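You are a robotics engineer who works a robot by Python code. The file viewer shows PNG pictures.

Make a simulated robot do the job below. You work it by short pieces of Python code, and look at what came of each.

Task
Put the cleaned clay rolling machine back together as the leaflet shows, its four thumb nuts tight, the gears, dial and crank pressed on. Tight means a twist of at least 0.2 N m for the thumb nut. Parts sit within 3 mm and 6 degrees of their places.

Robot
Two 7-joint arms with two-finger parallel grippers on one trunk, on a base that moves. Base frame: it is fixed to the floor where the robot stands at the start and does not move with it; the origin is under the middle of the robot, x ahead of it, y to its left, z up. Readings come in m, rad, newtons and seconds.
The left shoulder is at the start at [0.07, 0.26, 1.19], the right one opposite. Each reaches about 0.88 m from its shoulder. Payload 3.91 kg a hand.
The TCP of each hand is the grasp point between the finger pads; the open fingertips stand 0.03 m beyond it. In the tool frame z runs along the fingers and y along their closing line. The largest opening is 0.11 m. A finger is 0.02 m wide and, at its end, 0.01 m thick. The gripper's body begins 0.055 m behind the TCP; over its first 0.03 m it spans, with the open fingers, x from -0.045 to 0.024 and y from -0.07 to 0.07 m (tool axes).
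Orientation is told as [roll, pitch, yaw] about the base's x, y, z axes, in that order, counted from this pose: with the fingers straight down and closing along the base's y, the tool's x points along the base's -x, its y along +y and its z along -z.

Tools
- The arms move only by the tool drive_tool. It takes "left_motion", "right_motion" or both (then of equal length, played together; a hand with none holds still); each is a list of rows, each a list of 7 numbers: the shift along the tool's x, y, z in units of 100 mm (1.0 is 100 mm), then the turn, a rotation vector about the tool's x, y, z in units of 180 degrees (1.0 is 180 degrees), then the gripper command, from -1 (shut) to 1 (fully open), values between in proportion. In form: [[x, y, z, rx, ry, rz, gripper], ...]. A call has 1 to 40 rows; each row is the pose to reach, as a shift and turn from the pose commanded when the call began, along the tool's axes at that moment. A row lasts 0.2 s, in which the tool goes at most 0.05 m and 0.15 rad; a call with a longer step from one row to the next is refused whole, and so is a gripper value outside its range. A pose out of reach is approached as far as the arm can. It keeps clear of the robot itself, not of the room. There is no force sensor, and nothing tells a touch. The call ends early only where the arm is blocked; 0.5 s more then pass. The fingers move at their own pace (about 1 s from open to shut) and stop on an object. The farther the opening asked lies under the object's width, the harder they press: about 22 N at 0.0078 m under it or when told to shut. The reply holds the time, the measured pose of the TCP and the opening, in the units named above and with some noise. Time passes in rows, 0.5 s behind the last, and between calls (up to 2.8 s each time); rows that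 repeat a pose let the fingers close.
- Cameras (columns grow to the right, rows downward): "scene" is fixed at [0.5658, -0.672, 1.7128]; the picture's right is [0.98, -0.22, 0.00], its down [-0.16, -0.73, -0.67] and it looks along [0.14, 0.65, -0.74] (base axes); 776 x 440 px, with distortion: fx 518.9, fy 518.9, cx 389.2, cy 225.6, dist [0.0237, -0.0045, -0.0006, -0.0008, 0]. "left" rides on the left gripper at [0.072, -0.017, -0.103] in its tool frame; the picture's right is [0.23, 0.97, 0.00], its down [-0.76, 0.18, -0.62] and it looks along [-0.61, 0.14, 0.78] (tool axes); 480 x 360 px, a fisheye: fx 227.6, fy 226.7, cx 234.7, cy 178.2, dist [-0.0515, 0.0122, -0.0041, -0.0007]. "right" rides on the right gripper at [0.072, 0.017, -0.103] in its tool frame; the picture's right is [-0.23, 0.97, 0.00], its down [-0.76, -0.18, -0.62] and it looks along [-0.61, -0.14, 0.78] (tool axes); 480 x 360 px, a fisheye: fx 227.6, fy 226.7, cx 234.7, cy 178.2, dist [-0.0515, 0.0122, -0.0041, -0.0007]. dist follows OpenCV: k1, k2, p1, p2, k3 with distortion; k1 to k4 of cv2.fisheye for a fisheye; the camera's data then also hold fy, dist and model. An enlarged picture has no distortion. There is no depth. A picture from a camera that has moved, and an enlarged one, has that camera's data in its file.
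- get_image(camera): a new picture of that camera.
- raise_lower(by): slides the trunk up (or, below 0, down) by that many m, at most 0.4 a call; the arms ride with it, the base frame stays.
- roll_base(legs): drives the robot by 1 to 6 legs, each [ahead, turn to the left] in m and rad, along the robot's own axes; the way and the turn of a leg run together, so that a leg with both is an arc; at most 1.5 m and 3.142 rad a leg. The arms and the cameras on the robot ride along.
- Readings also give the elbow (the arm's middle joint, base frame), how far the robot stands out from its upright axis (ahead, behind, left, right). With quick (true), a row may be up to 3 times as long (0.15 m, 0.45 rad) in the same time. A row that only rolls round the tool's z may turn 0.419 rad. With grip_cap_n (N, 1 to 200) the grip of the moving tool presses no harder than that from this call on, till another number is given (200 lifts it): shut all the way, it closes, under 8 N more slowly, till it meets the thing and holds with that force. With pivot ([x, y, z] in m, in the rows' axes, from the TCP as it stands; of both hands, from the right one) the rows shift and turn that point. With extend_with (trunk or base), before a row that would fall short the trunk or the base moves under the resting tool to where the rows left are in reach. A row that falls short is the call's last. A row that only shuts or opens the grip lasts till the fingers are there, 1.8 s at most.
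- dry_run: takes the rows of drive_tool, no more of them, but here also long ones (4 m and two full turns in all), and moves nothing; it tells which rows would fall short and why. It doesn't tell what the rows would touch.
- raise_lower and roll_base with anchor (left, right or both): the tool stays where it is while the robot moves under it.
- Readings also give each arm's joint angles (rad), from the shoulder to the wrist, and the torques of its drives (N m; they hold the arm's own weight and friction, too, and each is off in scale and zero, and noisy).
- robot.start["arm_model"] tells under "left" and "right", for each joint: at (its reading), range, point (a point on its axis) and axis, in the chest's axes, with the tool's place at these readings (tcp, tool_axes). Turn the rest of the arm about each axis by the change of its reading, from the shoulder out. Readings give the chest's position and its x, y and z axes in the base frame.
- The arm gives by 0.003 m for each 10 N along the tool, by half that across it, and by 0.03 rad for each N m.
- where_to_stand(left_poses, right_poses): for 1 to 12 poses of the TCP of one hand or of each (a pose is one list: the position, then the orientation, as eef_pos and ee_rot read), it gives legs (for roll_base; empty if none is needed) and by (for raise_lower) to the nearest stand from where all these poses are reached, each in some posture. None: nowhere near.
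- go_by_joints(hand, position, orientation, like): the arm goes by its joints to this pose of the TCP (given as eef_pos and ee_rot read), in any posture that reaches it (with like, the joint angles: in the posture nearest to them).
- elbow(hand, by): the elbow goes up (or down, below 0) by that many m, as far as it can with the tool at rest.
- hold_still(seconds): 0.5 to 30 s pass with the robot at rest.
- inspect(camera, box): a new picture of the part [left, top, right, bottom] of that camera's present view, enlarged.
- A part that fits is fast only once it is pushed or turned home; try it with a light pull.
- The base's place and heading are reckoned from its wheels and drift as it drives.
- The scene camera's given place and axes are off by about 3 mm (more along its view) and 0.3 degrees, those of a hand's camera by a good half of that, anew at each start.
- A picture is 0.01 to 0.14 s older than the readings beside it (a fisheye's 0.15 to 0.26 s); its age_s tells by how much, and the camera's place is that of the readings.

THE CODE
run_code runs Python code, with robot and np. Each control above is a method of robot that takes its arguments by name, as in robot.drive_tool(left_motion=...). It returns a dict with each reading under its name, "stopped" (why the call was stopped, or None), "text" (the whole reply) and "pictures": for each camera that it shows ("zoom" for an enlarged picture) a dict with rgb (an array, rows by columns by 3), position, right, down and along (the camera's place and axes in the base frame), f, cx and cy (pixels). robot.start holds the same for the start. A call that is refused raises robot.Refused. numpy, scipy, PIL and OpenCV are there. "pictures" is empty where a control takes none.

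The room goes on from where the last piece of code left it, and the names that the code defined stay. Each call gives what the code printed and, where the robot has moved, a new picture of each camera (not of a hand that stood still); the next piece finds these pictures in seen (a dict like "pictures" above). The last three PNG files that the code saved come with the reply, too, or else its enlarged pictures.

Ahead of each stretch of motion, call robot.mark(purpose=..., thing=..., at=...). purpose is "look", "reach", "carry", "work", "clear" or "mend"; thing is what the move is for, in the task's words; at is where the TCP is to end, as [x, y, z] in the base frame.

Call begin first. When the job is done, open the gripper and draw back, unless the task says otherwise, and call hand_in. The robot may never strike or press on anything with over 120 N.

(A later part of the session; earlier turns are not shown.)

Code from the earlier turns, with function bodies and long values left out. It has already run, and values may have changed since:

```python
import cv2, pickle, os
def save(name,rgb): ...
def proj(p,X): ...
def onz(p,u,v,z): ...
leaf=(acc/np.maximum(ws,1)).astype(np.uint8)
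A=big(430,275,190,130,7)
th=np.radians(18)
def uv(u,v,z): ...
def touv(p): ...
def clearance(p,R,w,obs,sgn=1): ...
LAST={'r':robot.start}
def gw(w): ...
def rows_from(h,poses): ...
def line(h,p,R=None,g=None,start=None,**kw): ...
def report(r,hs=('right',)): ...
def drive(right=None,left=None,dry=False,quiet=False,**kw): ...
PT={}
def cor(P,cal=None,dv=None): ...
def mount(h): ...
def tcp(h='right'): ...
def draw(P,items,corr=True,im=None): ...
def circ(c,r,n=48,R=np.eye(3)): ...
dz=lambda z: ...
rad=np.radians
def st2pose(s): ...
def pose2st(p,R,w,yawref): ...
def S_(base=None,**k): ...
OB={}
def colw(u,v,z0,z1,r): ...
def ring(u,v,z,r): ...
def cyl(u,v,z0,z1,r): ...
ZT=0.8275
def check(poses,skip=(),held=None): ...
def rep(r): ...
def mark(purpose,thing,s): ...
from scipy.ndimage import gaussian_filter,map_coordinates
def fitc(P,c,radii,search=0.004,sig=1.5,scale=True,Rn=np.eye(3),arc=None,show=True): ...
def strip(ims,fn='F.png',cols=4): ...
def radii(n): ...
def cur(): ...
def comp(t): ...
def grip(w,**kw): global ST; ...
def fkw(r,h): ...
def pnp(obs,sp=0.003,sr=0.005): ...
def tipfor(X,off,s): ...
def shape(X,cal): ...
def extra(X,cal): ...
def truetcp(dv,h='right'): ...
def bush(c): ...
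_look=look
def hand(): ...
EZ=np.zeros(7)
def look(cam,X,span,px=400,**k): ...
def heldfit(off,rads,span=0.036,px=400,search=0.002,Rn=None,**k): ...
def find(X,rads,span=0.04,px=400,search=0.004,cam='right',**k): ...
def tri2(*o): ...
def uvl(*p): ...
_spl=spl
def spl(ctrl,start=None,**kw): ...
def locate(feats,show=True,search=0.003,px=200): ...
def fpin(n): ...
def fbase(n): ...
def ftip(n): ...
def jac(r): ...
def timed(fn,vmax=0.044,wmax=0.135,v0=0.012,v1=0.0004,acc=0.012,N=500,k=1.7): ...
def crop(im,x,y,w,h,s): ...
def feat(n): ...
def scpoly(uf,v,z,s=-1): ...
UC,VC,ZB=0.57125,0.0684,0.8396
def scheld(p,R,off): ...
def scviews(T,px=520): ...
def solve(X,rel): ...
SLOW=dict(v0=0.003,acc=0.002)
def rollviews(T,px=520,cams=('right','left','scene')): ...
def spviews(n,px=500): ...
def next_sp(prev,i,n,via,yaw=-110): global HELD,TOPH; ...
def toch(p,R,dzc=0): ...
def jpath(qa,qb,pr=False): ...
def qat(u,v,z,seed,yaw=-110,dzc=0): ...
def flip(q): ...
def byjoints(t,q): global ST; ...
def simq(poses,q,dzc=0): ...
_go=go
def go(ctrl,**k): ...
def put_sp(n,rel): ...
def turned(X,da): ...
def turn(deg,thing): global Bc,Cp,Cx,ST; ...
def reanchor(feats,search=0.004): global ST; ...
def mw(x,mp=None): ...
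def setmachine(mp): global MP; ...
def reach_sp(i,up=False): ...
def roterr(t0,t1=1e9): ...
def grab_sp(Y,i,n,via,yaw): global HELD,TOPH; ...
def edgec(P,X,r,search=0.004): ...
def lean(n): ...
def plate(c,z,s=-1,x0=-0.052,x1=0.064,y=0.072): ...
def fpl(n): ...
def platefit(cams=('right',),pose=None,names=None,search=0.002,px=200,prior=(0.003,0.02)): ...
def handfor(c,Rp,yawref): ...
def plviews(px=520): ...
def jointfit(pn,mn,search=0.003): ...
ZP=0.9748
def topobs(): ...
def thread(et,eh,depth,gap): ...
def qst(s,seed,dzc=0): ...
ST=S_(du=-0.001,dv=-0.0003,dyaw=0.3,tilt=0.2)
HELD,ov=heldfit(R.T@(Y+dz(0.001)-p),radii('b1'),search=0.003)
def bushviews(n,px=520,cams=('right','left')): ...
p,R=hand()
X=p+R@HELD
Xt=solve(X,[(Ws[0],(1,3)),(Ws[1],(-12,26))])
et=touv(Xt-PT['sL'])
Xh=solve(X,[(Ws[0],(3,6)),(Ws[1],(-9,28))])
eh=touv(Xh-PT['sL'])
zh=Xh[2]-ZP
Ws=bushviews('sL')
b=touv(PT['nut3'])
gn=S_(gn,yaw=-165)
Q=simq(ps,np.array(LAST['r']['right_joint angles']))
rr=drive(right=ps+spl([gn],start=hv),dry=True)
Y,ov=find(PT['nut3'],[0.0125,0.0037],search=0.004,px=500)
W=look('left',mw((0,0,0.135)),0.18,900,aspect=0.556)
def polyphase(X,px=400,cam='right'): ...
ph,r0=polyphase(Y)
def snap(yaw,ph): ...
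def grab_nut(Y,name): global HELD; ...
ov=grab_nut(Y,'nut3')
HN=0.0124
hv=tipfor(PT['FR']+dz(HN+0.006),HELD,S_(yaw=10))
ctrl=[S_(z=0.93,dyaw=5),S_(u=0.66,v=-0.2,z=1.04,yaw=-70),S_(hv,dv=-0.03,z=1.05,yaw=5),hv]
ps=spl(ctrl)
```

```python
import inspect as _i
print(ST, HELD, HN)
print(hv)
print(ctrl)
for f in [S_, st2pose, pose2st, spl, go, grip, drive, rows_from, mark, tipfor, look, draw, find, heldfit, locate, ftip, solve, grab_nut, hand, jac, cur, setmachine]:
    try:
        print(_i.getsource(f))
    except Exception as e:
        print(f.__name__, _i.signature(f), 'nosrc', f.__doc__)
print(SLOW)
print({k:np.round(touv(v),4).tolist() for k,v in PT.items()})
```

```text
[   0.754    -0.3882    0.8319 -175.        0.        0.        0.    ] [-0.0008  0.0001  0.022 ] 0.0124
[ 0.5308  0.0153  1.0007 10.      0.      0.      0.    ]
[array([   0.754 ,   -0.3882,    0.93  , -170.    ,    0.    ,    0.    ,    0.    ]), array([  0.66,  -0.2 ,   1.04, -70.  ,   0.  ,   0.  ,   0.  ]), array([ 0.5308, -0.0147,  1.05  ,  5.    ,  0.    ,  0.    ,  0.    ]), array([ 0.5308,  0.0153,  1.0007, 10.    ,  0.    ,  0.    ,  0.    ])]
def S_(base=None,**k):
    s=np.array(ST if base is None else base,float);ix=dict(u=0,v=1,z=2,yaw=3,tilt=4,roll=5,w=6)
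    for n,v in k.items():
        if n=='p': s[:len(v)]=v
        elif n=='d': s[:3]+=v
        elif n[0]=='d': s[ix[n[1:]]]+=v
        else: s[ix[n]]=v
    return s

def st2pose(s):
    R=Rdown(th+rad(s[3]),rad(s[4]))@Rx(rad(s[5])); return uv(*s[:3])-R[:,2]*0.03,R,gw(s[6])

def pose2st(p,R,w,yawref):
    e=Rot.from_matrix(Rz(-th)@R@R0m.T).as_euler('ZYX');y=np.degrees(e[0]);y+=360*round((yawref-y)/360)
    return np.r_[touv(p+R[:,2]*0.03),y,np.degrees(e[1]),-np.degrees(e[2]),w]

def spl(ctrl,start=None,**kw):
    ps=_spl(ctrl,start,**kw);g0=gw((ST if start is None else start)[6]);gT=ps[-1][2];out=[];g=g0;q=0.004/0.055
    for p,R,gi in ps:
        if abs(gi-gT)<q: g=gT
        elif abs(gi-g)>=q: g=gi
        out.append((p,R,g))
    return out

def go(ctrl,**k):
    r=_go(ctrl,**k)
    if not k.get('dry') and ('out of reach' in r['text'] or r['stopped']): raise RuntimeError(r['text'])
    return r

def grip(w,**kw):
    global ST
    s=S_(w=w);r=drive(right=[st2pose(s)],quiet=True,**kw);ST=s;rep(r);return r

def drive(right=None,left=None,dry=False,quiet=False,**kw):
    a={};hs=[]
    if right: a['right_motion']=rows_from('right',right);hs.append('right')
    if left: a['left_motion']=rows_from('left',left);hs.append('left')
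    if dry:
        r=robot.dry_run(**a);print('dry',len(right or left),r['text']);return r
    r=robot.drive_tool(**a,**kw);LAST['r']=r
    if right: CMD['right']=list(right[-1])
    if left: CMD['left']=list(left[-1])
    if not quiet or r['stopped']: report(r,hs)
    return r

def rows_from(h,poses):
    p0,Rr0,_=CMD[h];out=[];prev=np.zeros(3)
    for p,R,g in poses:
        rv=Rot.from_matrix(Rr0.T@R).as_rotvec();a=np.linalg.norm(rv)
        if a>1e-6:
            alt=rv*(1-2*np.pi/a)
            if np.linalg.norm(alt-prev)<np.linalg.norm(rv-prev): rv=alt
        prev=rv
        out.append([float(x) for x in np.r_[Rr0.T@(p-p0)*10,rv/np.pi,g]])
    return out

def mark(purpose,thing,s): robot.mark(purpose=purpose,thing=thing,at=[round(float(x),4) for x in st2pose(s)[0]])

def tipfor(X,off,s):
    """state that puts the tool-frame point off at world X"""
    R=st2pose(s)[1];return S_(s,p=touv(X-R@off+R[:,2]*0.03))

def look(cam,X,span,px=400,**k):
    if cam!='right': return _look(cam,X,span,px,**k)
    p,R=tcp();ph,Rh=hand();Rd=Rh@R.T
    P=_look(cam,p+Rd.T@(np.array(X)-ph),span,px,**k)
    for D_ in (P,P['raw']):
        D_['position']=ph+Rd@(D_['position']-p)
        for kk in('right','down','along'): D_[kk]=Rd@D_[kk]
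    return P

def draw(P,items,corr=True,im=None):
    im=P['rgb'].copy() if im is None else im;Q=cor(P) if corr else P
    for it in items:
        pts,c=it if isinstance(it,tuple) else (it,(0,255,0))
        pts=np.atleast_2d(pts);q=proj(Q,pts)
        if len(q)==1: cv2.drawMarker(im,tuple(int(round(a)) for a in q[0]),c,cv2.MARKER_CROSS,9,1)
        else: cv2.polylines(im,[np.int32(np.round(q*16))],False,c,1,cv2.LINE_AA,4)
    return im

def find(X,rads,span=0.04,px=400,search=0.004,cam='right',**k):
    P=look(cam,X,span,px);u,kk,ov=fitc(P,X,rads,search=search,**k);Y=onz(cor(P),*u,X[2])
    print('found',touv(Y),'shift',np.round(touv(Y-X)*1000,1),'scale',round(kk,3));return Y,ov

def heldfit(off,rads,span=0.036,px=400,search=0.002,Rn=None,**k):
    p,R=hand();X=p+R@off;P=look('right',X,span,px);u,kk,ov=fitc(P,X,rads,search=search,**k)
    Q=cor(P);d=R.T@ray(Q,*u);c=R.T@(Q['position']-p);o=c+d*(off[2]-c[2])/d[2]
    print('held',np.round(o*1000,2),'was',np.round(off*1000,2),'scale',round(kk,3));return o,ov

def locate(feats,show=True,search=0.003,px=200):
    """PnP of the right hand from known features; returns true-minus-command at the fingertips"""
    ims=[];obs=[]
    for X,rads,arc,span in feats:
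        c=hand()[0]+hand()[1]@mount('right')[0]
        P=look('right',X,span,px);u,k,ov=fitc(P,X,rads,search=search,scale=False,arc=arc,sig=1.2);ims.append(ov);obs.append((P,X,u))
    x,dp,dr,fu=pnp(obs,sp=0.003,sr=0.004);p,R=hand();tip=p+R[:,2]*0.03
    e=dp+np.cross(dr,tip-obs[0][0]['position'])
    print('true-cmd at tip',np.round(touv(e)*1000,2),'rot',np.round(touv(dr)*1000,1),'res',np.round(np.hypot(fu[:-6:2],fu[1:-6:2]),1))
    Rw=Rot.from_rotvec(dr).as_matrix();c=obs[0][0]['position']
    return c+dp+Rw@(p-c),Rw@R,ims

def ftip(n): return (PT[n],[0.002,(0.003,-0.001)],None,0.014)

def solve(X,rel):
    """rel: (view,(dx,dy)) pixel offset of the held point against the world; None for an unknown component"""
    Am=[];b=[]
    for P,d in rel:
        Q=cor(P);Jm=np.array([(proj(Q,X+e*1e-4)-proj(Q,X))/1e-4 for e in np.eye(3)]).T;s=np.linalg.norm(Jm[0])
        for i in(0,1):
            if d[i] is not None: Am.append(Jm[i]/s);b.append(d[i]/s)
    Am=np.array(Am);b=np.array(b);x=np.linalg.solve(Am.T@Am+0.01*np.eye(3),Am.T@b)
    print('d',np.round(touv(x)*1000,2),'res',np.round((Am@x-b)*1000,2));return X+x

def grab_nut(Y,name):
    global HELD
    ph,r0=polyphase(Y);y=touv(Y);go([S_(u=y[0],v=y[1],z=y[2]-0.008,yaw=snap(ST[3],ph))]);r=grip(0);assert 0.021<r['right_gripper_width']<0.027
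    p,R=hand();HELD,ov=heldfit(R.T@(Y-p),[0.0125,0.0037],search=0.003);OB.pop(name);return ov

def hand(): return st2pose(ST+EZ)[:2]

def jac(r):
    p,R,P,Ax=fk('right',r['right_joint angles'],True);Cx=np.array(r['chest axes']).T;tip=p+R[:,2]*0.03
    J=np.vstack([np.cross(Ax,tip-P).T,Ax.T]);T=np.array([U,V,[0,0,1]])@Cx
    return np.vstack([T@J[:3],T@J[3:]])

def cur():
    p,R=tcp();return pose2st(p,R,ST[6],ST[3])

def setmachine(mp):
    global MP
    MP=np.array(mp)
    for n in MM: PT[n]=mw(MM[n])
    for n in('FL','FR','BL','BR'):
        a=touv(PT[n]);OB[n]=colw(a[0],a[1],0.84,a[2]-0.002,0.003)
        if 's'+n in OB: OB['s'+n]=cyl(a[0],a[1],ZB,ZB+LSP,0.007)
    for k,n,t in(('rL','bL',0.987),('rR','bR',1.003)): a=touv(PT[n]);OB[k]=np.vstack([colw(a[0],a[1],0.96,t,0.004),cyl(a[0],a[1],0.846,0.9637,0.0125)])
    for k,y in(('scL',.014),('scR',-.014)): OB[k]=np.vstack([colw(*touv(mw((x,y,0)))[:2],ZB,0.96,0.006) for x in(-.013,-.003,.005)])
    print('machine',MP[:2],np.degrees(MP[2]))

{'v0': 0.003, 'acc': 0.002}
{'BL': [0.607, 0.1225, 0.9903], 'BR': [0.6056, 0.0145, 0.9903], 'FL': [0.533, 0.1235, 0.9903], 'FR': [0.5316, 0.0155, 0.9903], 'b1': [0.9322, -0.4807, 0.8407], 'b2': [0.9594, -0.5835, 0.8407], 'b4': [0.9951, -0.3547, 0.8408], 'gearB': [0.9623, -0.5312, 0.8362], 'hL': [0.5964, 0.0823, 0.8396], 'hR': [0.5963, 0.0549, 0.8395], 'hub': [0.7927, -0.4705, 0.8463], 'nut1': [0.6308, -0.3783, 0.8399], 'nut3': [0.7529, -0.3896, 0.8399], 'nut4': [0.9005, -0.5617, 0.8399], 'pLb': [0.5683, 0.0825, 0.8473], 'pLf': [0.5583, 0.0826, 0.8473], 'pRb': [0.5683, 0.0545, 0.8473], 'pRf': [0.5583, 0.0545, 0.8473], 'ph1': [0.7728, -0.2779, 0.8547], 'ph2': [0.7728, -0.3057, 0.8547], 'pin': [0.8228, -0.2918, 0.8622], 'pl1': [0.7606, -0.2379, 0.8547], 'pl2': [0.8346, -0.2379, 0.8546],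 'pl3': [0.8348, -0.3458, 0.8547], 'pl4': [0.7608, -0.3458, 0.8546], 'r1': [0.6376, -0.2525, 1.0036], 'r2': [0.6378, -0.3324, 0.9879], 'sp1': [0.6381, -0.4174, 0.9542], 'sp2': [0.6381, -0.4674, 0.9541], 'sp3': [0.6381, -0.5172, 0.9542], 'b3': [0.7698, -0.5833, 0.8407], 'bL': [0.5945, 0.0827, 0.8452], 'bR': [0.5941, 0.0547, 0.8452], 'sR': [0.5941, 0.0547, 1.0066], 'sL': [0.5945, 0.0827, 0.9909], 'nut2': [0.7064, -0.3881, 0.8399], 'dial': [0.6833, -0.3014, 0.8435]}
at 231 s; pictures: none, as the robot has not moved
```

```python
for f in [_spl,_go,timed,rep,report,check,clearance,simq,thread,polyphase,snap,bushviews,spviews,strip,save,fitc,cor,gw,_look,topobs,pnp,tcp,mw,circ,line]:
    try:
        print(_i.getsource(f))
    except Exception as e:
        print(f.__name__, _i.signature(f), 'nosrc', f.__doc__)
print(EZ, list(OB))
print(LAST['r']['text'])
save(leaf,'leaf.png') if isinstance(leaf,np.ndarray) else print(type(leaf))
```

```text
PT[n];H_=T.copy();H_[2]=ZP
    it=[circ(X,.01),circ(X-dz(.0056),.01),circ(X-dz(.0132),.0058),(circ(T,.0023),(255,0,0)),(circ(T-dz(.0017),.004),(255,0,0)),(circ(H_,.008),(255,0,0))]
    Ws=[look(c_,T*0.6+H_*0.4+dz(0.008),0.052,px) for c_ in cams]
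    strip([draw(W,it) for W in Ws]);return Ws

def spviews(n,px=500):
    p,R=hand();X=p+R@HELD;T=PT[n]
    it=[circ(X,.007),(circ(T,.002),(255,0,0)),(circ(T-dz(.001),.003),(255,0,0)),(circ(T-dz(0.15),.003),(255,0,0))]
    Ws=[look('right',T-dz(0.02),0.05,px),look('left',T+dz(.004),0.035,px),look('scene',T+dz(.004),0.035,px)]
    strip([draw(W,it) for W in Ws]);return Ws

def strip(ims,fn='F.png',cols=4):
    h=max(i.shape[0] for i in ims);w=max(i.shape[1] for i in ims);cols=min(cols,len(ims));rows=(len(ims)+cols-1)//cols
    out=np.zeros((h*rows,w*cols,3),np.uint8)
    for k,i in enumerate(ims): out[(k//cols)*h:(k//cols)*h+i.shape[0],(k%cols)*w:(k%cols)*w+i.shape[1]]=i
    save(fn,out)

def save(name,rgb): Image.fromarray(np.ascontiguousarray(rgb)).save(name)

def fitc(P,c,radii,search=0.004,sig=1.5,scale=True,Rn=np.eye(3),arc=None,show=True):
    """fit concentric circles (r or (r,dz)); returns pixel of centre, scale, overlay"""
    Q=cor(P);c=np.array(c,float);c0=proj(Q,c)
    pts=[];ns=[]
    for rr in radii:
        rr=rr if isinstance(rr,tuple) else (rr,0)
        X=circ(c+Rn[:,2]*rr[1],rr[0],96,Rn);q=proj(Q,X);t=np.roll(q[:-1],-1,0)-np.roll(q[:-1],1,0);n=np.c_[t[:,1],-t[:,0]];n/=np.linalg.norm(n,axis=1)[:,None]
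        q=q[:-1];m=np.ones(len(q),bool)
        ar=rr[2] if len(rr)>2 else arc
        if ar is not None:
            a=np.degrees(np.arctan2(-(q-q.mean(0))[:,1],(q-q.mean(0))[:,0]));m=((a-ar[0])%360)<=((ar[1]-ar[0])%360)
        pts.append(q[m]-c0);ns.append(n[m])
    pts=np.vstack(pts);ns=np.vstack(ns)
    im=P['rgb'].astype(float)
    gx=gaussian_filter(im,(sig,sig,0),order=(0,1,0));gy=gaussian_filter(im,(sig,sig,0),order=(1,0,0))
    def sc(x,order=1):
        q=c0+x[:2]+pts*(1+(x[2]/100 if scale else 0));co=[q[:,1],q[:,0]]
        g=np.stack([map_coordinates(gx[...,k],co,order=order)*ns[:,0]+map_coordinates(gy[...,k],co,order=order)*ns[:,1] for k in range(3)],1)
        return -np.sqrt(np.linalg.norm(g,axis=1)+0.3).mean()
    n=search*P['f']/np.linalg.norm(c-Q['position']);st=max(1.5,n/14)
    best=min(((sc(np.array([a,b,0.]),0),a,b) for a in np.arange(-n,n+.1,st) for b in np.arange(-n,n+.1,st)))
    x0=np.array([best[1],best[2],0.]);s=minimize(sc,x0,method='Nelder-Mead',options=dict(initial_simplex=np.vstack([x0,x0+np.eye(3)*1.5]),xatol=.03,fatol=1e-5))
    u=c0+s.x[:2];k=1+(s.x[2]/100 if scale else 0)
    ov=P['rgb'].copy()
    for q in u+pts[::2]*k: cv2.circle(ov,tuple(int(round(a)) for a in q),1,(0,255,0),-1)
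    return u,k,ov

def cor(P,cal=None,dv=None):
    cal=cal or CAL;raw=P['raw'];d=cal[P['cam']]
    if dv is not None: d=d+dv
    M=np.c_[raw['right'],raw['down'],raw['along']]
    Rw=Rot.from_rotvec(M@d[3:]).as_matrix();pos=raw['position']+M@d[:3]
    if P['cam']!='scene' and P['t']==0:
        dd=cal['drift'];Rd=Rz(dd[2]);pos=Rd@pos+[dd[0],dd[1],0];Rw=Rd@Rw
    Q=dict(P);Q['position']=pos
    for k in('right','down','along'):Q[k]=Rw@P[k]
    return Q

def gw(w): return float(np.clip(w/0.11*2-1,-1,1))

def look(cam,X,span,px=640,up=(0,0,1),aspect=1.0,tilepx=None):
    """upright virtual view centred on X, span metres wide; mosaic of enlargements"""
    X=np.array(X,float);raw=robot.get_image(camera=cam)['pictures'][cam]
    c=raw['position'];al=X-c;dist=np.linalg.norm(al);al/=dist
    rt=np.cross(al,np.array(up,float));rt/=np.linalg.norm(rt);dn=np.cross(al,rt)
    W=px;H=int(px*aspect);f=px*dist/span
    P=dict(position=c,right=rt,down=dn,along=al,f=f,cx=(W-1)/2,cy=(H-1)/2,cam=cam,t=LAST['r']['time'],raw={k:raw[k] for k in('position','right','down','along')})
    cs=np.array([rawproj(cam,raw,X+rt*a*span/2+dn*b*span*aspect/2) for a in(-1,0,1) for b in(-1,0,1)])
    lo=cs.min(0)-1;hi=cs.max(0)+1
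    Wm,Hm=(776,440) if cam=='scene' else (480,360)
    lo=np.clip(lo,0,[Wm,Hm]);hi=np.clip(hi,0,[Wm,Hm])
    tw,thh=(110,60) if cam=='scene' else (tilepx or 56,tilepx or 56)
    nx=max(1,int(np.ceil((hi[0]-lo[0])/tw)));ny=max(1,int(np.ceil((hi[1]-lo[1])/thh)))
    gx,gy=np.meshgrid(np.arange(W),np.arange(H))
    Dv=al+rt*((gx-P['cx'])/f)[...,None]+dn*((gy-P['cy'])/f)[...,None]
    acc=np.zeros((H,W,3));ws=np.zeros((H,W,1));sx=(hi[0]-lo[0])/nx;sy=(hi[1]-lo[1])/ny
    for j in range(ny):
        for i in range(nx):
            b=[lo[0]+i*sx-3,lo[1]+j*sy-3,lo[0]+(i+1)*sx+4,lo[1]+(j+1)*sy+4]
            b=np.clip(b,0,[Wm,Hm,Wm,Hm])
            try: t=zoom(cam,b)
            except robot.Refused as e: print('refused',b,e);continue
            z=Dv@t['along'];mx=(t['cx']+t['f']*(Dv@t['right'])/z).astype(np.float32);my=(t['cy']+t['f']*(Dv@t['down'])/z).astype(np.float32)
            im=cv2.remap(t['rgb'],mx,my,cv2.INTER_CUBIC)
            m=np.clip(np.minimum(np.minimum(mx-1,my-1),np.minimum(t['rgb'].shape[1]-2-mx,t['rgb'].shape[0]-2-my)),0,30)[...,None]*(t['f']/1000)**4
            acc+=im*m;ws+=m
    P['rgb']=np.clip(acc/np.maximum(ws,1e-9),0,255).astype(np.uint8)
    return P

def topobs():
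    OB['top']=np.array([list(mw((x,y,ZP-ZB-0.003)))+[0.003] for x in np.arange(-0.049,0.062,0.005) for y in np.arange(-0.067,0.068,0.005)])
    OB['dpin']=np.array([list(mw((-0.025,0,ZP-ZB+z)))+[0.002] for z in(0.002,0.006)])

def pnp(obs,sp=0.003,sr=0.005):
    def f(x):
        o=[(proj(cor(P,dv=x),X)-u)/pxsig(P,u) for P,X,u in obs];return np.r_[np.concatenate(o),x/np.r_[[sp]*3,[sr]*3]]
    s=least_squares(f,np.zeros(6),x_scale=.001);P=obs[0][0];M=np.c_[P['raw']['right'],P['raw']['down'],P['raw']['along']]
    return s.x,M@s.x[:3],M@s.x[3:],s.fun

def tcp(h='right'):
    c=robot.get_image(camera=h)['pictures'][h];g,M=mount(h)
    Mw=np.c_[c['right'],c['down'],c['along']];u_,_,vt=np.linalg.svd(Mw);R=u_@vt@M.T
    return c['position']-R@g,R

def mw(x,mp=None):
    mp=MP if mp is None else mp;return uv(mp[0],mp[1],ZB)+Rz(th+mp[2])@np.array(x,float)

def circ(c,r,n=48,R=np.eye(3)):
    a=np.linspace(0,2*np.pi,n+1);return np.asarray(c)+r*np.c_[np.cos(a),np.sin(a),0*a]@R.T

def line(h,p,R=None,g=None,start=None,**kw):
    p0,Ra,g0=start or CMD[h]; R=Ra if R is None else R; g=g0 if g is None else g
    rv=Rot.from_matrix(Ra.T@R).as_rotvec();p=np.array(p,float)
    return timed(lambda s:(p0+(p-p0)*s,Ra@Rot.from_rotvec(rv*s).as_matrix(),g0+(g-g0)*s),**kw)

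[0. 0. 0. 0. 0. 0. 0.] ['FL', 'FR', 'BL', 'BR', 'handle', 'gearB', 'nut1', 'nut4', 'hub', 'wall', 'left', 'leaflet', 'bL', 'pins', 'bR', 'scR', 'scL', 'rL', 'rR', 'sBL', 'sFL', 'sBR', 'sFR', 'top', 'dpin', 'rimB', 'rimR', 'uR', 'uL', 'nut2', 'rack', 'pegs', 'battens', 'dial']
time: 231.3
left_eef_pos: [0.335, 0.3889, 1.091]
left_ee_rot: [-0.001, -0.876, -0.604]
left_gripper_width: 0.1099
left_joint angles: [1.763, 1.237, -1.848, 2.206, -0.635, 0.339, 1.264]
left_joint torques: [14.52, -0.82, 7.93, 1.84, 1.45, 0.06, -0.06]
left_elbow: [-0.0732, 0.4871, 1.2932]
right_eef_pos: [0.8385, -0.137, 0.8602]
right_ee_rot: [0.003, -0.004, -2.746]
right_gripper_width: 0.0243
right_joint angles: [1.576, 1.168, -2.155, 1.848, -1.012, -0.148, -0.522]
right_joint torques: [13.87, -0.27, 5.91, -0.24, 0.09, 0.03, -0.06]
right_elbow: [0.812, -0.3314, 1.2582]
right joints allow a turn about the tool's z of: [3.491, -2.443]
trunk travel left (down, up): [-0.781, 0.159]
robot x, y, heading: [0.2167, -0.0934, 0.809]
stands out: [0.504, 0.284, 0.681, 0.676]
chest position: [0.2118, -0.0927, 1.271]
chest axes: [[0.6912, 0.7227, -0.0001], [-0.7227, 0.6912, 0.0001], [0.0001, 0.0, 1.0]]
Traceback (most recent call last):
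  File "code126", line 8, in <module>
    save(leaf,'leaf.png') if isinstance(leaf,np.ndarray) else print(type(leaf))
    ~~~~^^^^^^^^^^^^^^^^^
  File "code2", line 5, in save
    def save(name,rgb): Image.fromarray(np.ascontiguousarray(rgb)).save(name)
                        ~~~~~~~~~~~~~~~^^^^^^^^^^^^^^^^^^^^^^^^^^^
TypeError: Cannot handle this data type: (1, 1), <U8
at 231 s; pictures: none, as the robot has not moved
```

```python
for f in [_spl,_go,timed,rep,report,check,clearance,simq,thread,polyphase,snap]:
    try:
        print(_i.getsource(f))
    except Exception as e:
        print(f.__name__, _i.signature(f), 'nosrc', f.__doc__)
print(type(leaf), getattr(leaf,'shape',None), getattr(leaf,'dtype',None))
save('leaf.png',leaf)
```

```text
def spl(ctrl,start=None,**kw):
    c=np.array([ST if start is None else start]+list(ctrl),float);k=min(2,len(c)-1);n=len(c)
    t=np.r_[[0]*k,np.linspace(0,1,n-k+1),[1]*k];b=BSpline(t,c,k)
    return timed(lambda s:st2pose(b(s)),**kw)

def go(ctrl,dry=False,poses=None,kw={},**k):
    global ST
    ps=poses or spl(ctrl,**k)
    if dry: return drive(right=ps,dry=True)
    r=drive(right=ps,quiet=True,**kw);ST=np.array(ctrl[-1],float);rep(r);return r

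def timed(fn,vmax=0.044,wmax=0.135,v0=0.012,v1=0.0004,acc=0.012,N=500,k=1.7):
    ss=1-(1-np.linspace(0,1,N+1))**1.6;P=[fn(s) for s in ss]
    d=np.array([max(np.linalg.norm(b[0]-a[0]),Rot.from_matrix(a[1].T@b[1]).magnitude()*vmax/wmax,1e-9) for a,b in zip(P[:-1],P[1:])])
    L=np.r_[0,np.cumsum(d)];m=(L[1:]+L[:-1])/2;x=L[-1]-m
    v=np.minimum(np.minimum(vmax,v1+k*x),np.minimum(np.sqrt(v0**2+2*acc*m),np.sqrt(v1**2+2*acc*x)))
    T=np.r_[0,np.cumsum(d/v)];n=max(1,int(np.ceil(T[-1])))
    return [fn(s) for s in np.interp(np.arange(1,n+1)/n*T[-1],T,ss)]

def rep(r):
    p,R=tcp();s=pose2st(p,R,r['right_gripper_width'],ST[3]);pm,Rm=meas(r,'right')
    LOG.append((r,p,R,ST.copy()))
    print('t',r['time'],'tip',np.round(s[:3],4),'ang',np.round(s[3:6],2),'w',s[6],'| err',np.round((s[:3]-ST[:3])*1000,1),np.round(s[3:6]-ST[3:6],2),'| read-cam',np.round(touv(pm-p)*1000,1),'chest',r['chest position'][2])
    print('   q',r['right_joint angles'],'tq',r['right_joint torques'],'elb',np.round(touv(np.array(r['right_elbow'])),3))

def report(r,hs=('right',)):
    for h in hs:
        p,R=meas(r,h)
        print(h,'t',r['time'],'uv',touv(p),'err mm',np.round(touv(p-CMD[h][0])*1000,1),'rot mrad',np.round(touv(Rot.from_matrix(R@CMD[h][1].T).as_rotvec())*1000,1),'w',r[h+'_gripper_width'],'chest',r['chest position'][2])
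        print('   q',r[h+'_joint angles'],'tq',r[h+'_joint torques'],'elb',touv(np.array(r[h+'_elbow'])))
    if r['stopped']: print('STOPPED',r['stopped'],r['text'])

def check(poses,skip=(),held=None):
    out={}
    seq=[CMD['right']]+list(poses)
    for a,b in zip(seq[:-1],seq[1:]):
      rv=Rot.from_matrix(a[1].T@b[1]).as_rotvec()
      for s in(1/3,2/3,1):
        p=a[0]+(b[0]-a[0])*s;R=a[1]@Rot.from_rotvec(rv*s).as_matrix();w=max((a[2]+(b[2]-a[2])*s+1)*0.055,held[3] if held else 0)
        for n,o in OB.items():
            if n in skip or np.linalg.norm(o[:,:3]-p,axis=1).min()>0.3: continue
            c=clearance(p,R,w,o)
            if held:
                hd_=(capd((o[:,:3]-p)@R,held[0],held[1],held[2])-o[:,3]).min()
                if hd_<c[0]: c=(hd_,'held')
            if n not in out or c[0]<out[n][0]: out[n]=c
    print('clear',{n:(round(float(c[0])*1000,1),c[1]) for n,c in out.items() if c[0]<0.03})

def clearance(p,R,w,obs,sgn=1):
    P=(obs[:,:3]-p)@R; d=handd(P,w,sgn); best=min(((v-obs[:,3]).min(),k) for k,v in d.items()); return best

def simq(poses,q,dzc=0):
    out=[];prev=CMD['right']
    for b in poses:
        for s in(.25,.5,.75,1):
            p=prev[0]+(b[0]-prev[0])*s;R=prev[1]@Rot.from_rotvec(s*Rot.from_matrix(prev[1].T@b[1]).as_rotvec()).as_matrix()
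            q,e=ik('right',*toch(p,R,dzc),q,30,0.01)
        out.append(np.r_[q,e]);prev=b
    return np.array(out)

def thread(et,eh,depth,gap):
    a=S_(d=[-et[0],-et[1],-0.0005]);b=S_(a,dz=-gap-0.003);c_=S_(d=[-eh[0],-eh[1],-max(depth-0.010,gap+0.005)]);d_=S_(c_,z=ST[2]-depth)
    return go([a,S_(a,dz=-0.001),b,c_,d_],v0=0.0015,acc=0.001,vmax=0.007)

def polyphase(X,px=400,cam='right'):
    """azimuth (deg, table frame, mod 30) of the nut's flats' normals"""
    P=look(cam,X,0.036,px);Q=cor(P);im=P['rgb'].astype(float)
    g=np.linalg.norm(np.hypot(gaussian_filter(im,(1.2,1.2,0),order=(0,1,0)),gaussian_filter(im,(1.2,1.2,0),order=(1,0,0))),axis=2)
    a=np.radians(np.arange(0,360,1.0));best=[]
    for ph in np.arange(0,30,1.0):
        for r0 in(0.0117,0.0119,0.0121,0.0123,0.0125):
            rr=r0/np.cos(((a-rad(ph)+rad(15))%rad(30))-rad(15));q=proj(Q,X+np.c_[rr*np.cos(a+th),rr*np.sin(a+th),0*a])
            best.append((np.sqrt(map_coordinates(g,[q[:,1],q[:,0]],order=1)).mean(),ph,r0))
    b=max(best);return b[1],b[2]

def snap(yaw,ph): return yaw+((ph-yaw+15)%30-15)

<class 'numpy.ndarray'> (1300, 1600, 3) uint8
at 231 s; pictures: leaf.png
```

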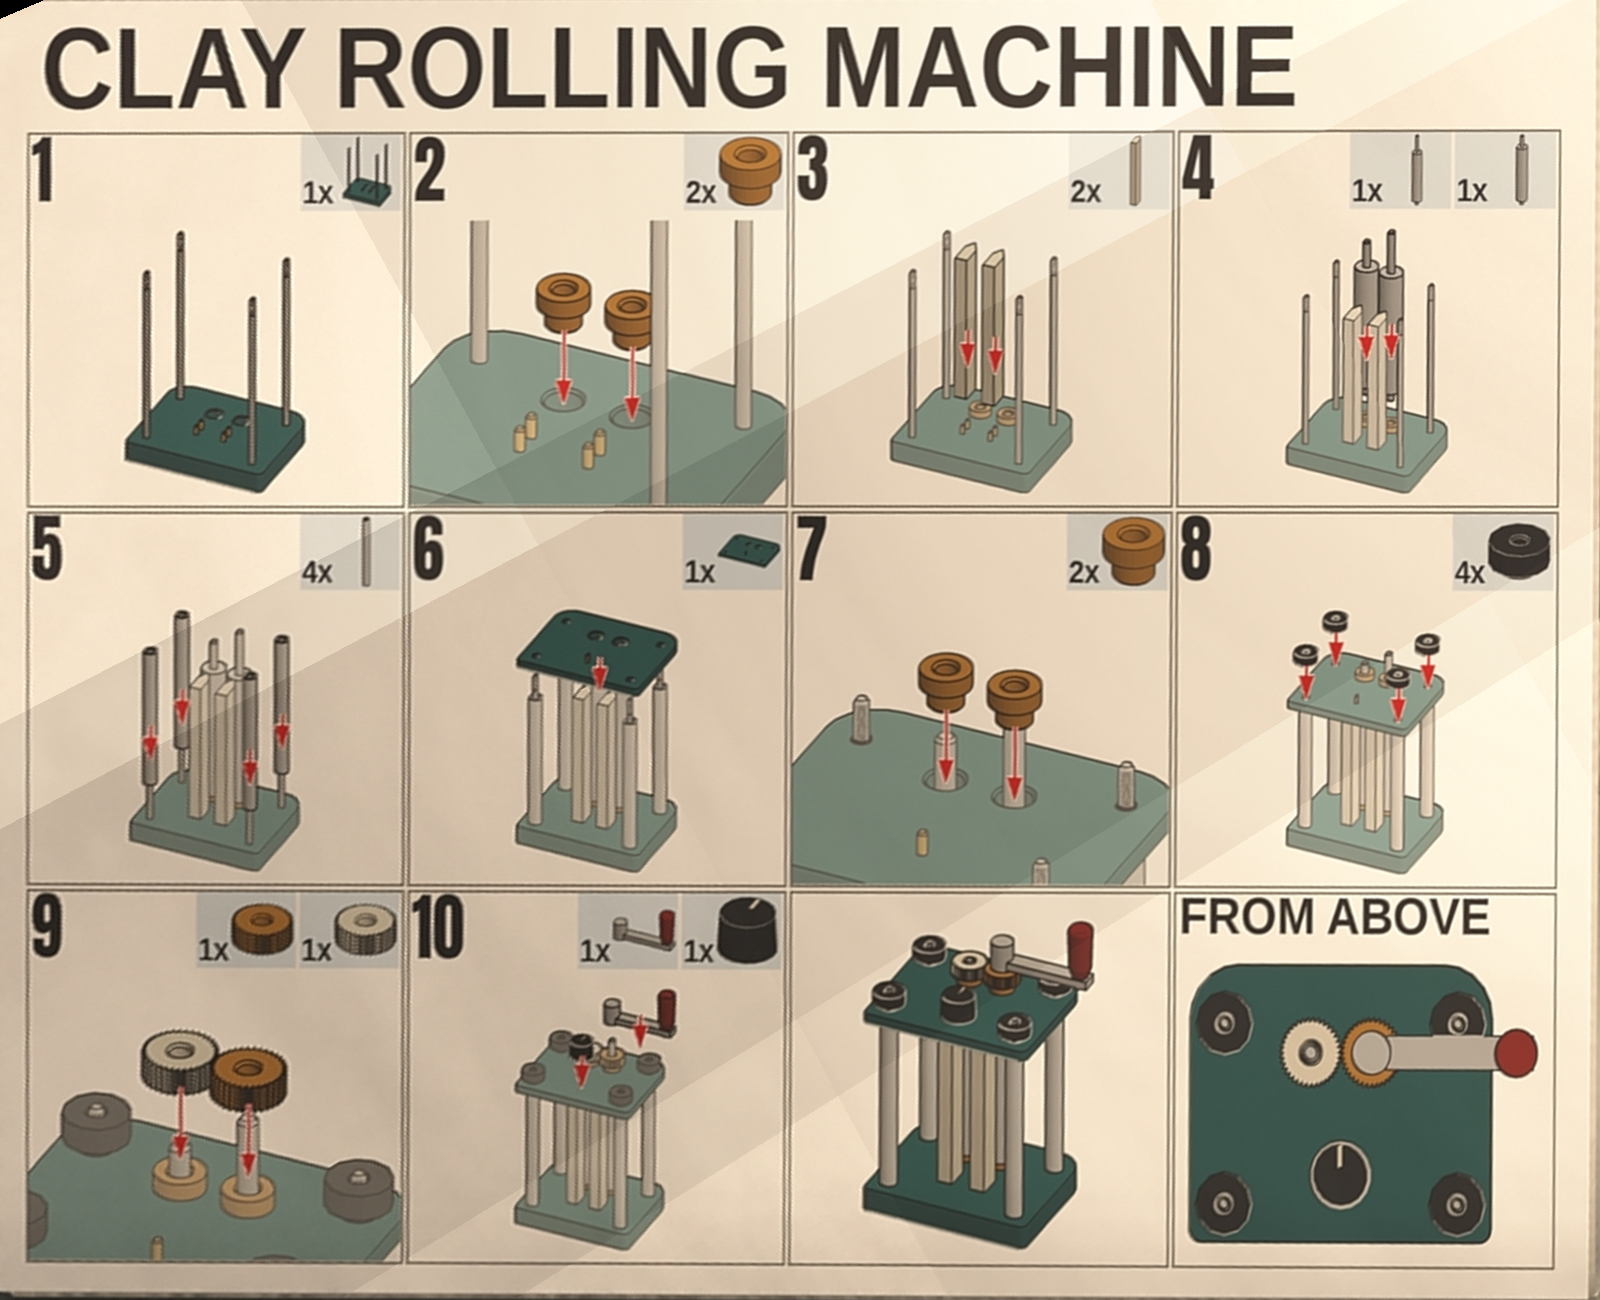

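```python
print(len(ps)); assert np.linalg.norm(ps[-1][0]-st2pose(hv)[0])<1e-6
mark('carry','first thumb nut',hv)
r=go(ctrl,poses=ps)
def nutviews(n,px=520,cams=('right','left')):
    p,R=hand();X=p+R@HELD;T=PT[n];H_=T.copy();H_[2]=ZP
    it=[circ(X,.0125),circ(X,.0037),circ(X-dz(HN),.0125),(circ(T,.002),(255,0,0)),(circ(T-dz(.001),.003),(255,0,0)),(circ(H_,.0036),(255,0,0))]
    Ws=[look(c_,T+dz(0.002),0.055,px) for c_ in cams]
    strip([draw(W,it) for W in Ws]);return Ws
Ws=nutviews('FR')
```

```text
29
t 237.5 tip [0.5293 0.0158 0.9999] ang [ 9.6  -0.01  0.05] w 0.0243 | err [-1.6  0.5 -0.8] [-0.4  -0.01  0.05] | read-cam [ 0.1 -1.2 -0.5] chest 1.2711
   q [1.897, 0.016, -1.881, 2.04, -1.157, 0.157, -2.381] tq [18.76, 2.5, 6.15, -2.05, 0.22, -0.03, -0.04] elb [ 0.666 -0.157  1.382]
at 237 s; pictures: scene, right, F.png
```

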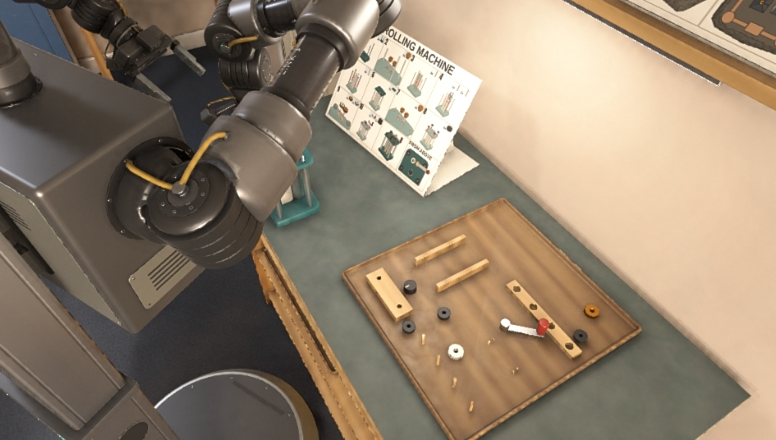

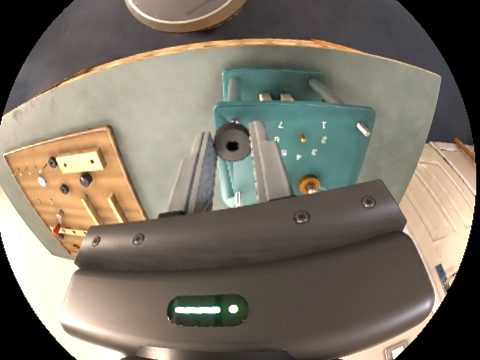

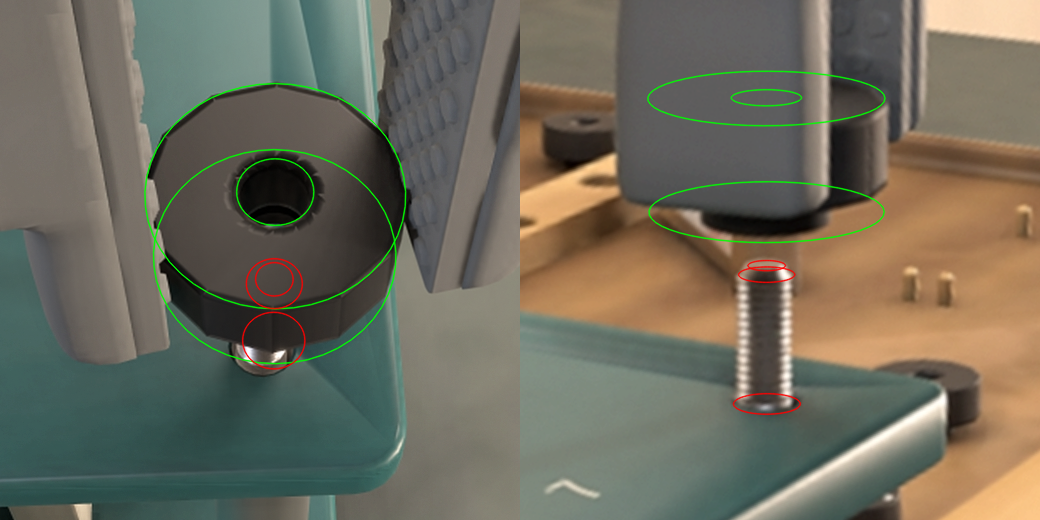

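```python
HELD,ov0=heldfit(HELD,[0.0125,0.0037])
def foot(n): H_=PT[n].copy();H_[2]=ZP;return H_
pinT=mw((-0.025,0,ZP-ZB+0.0076))
pt,Rt,ims=locate([ftip('FL'),ftip('BR'),(foot('FR'),[0.0036],(190,350),0.014),(pinT,[0.0013,(0.002,-0.001)],None,0.014)])
X=pt+Rt@HELD;print('nut-rod',np.round(touv(X-PT['FR'])*1000,2))
W=look('left',PT['FR']+dz(0.002),0.04,700)
strip(ims+[cv2.resize(ov0,(200,200))],'F.png',5);save('G.png',W['rgb'])
```

```text
held [-0.8  0.2 22. ] was [-0.75  0.14 22.  ] scale 0.989
true-cmd at tip [-0.78 -1.45  0.98] rot [-1.8 -9.4 -1.6] res [1.7 3.8 3.9 1.1]
nut-rod [-0.83 -1.37 19.39]
at 237 s; pictures: F.png, G.png
```

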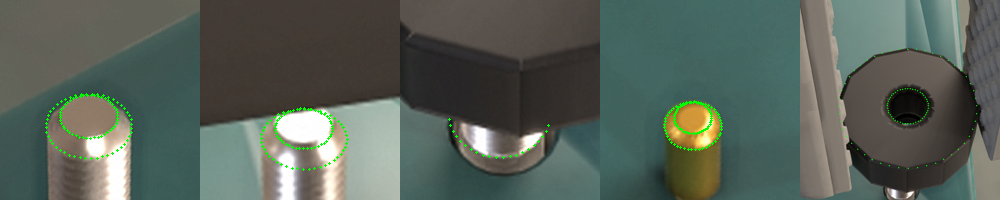

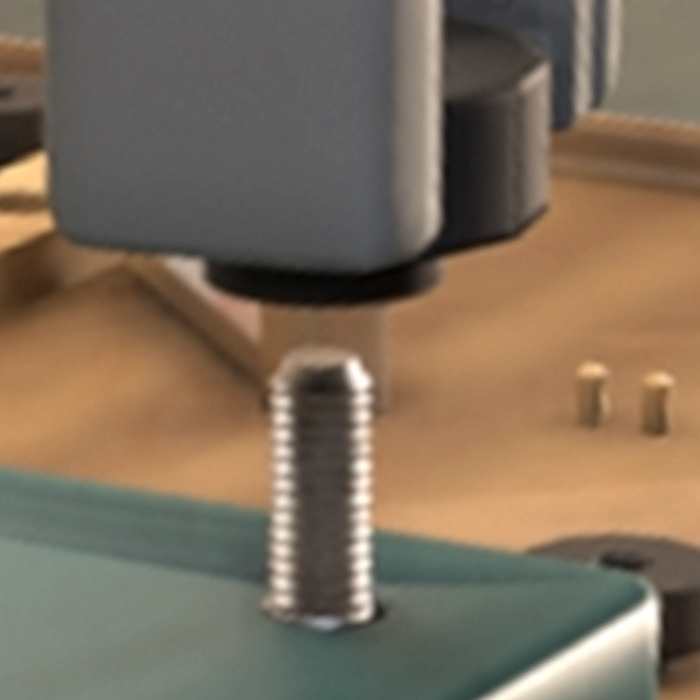

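```python
def ffoot(n,arc=(190,350)): return (foot(n),[0.0039],arc,0.016)
fpin=lambda:(mw((-0.025,0,ZP-ZB+0.0076)),[0.0013,(0.002,-0.001)],None,0.014)
pt,Rt,ims=locate([ftip('FL'),ftip('BR'),ffoot('FR'),fpin(),ffoot('FL',(170,10))])
X=pt+Rt@HELD;print('nut-rod',np.round(touv(X-PT['FR'])*1000,2))
strip(ims,'F.png',5)
Q=cor(W);print('left right-axis',touv(Q['right']),'cam',touv(Q['position']),'rod px',proj(Q,PT['FR']),'nut bottom px',proj(Q,X-dz(HN)))
```

```text
true-cmd at tip [ 0.04 -0.96  0.41] rot [-10.   -9.   -2.6] res [3.7 1.4 1.1 1.7 4.6]
nut-rod [-0.   -0.81 18.82]
left right-axis [-0.8825 -0.4704 -0.0007] cam [0.347  0.3586 1.1005] rod px [324.819  359.8458] nut bottom px [331.338  248.9979]
at 237 s; pictures: F.png
```

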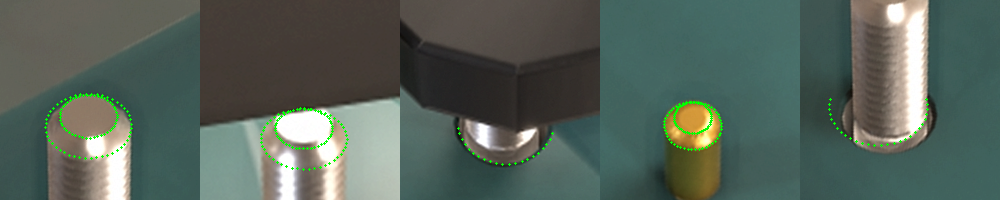

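```python
a=S_(d=[-0.0005,0.0012,-0.002]);b=S_(a,dz=-0.008)
mark('carry','first thumb nut',b)
r=go([a,S_(a,dz=-0.002),b],v0=0.002,acc=0.001,vmax=0.005)
def side(n,span=0.04,px=640):
    W=look('left',PT[n]+dz(-0.002),span,px);im=W['rgb'].copy();Q=cor(W)
    for h in range(0,32,2):
        q=proj(Q,foot(n)+dz(h/1000));cv2.line(im,(5,int(round(q[1]))),(25,int(round(q[1]))),(255,255,0),1);cv2.putText(im,str(h),(28,int(q[1])+4),0,0.4,(255,255,0),1)
    return W,im
W,im=side('FR');W2=look('right',PT['FR'],0.05,640);strip([im,W2['rgb']])
```

```text
t 238.7 tip [0.531  0.0164 0.9886] ang [10.08  0.05  0.05] w 0.0243 | err [ 0.6 -0.  -2.1] [0.08 0.05 0.05] | read-cam [-0.1 -0.7  1.4] chest 1.271
   q [1.876, 0.009, -1.895, 2.03, -1.154, 0.138, -2.396] tq [19.05, 1.73, 6.29, -2.11, 0.19, 0.02, -0.05] elb [ 0.666 -0.152  1.374]
at 239 s; pictures: scene, right, F.png
```

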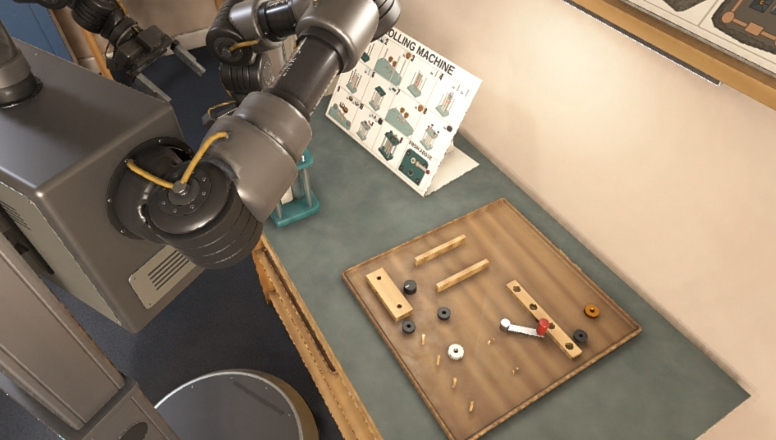

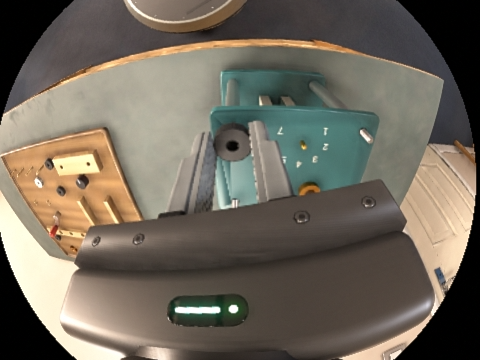

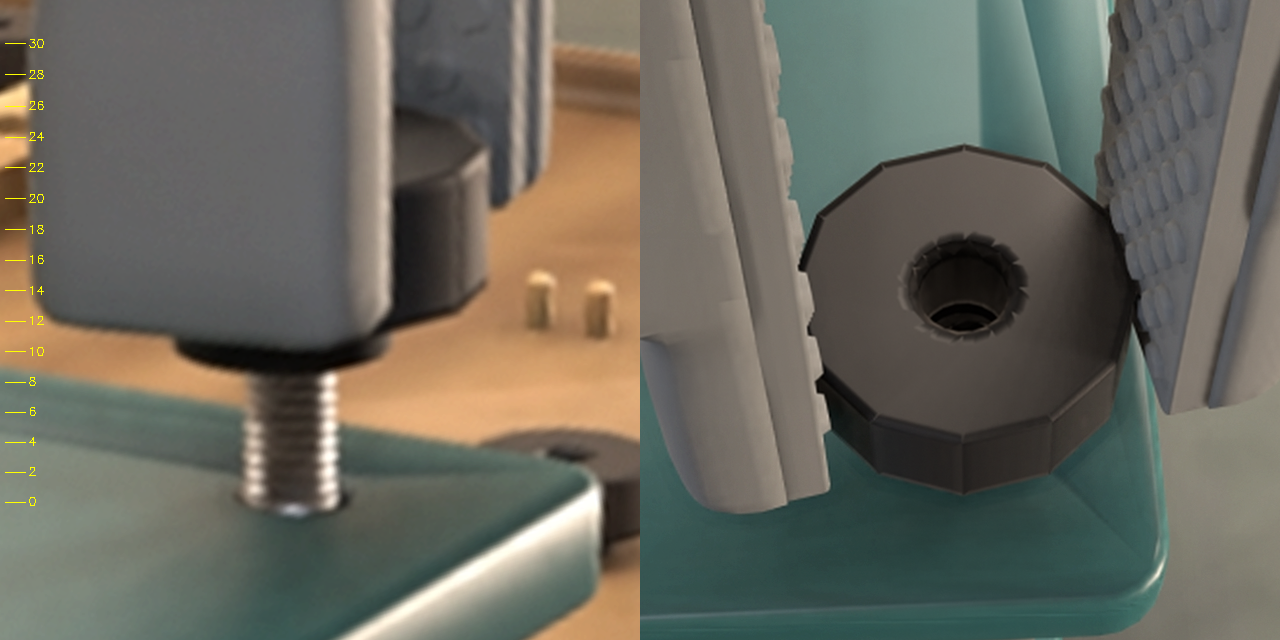

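```python
b=S_(d=[-0.0004,-0.0002,-0.004])
mark('carry','first thumb nut',b)
r=go([b],v0=0.002,acc=0.001,vmax=0.004)
W,im=side('FR');W2=look('right',PT['FR'],0.05,640);strip([im,W2['rgb']])
```

```text
t 239.5 tip [0.5297 0.0162 0.9856] ang [10.09  0.01  0.2 ] w 0.0243 | err [-0.3 -0.1 -1.1] [0.09 0.01 0.2 ] | read-cam [ 1.3 -0.9  0.3] chest 1.271
   q [1.869, 0.007, -1.901, 2.028, -1.152, 0.129, -2.398] tq [18.76, 2.03, 6.2, -2.15, 0.09, -0.22, -0.01] elb [ 0.67  -0.155  1.373]
at 240 s; pictures: scene, right, F.png
```

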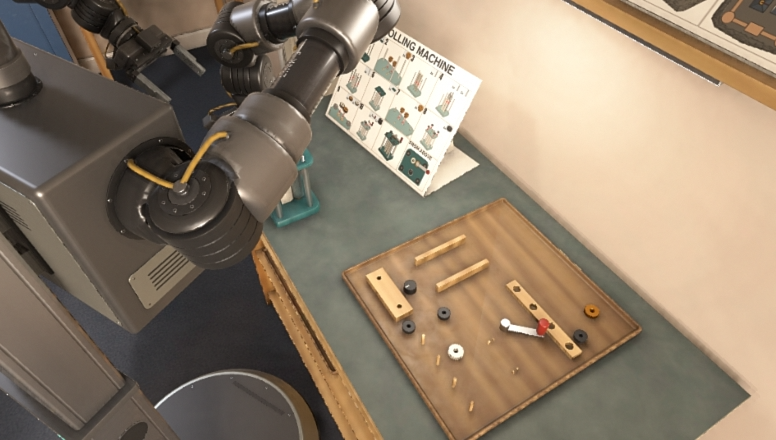

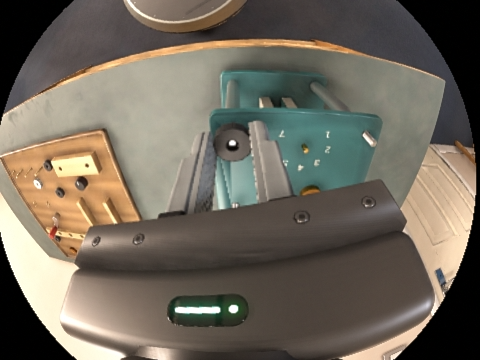

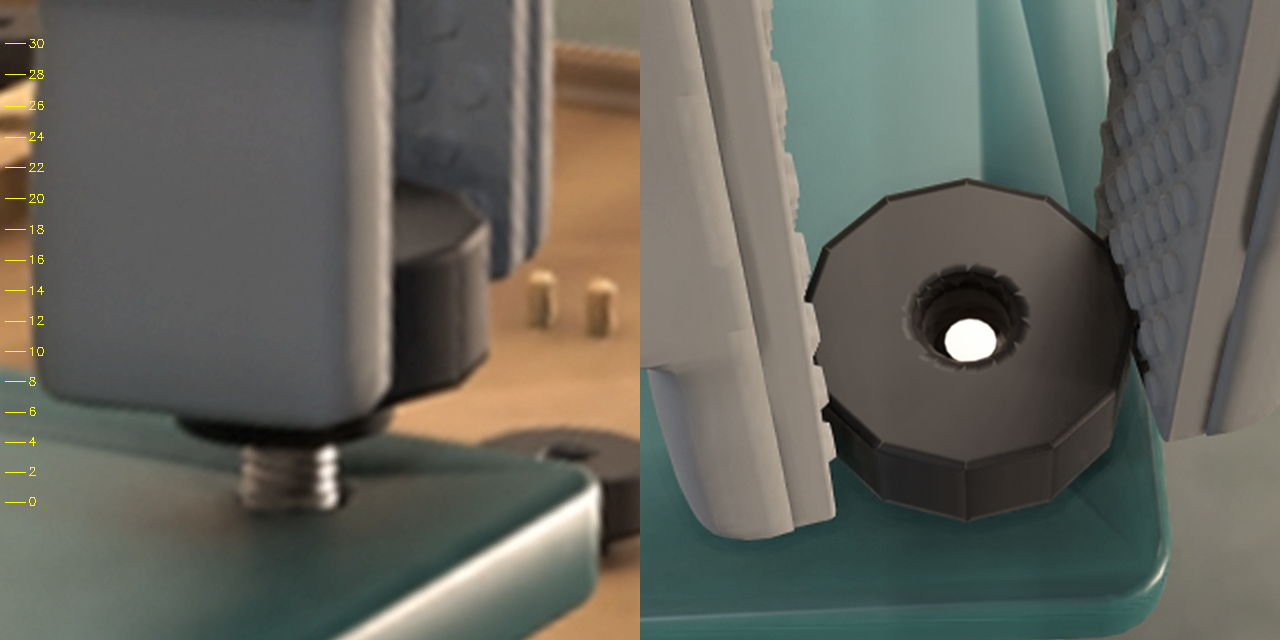

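```python
b=S_(d=[-0.0002,0.0,-0.004])
mark('carry','first thumb nut',b)
r=go([b],v0=0.002,acc=0.001,vmax=0.004)
W,im=side('FR');W2=look('right',PT['FR'],0.05,640);strip([im,W2['rgb']])
```

```text
t 240.2 tip [0.5292 0.0152 0.9846] ang [10.1  -0.07  0.23] w 0.0243 | err [-0.5 -1.1  1.9] [ 0.1  -0.07  0.23] | read-cam [ 1.5 -0.8 -1. ] chest 1.2719
   q [1.866, 0.005, -1.902, 2.026, -1.152, 0.124, -2.396] tq [15.81, 0.61, 5.16, -2.05, 0.75, -0.09, -0.04] elb [ 0.668 -0.153  1.372]
at 240 s; pictures: scene, F.png
```

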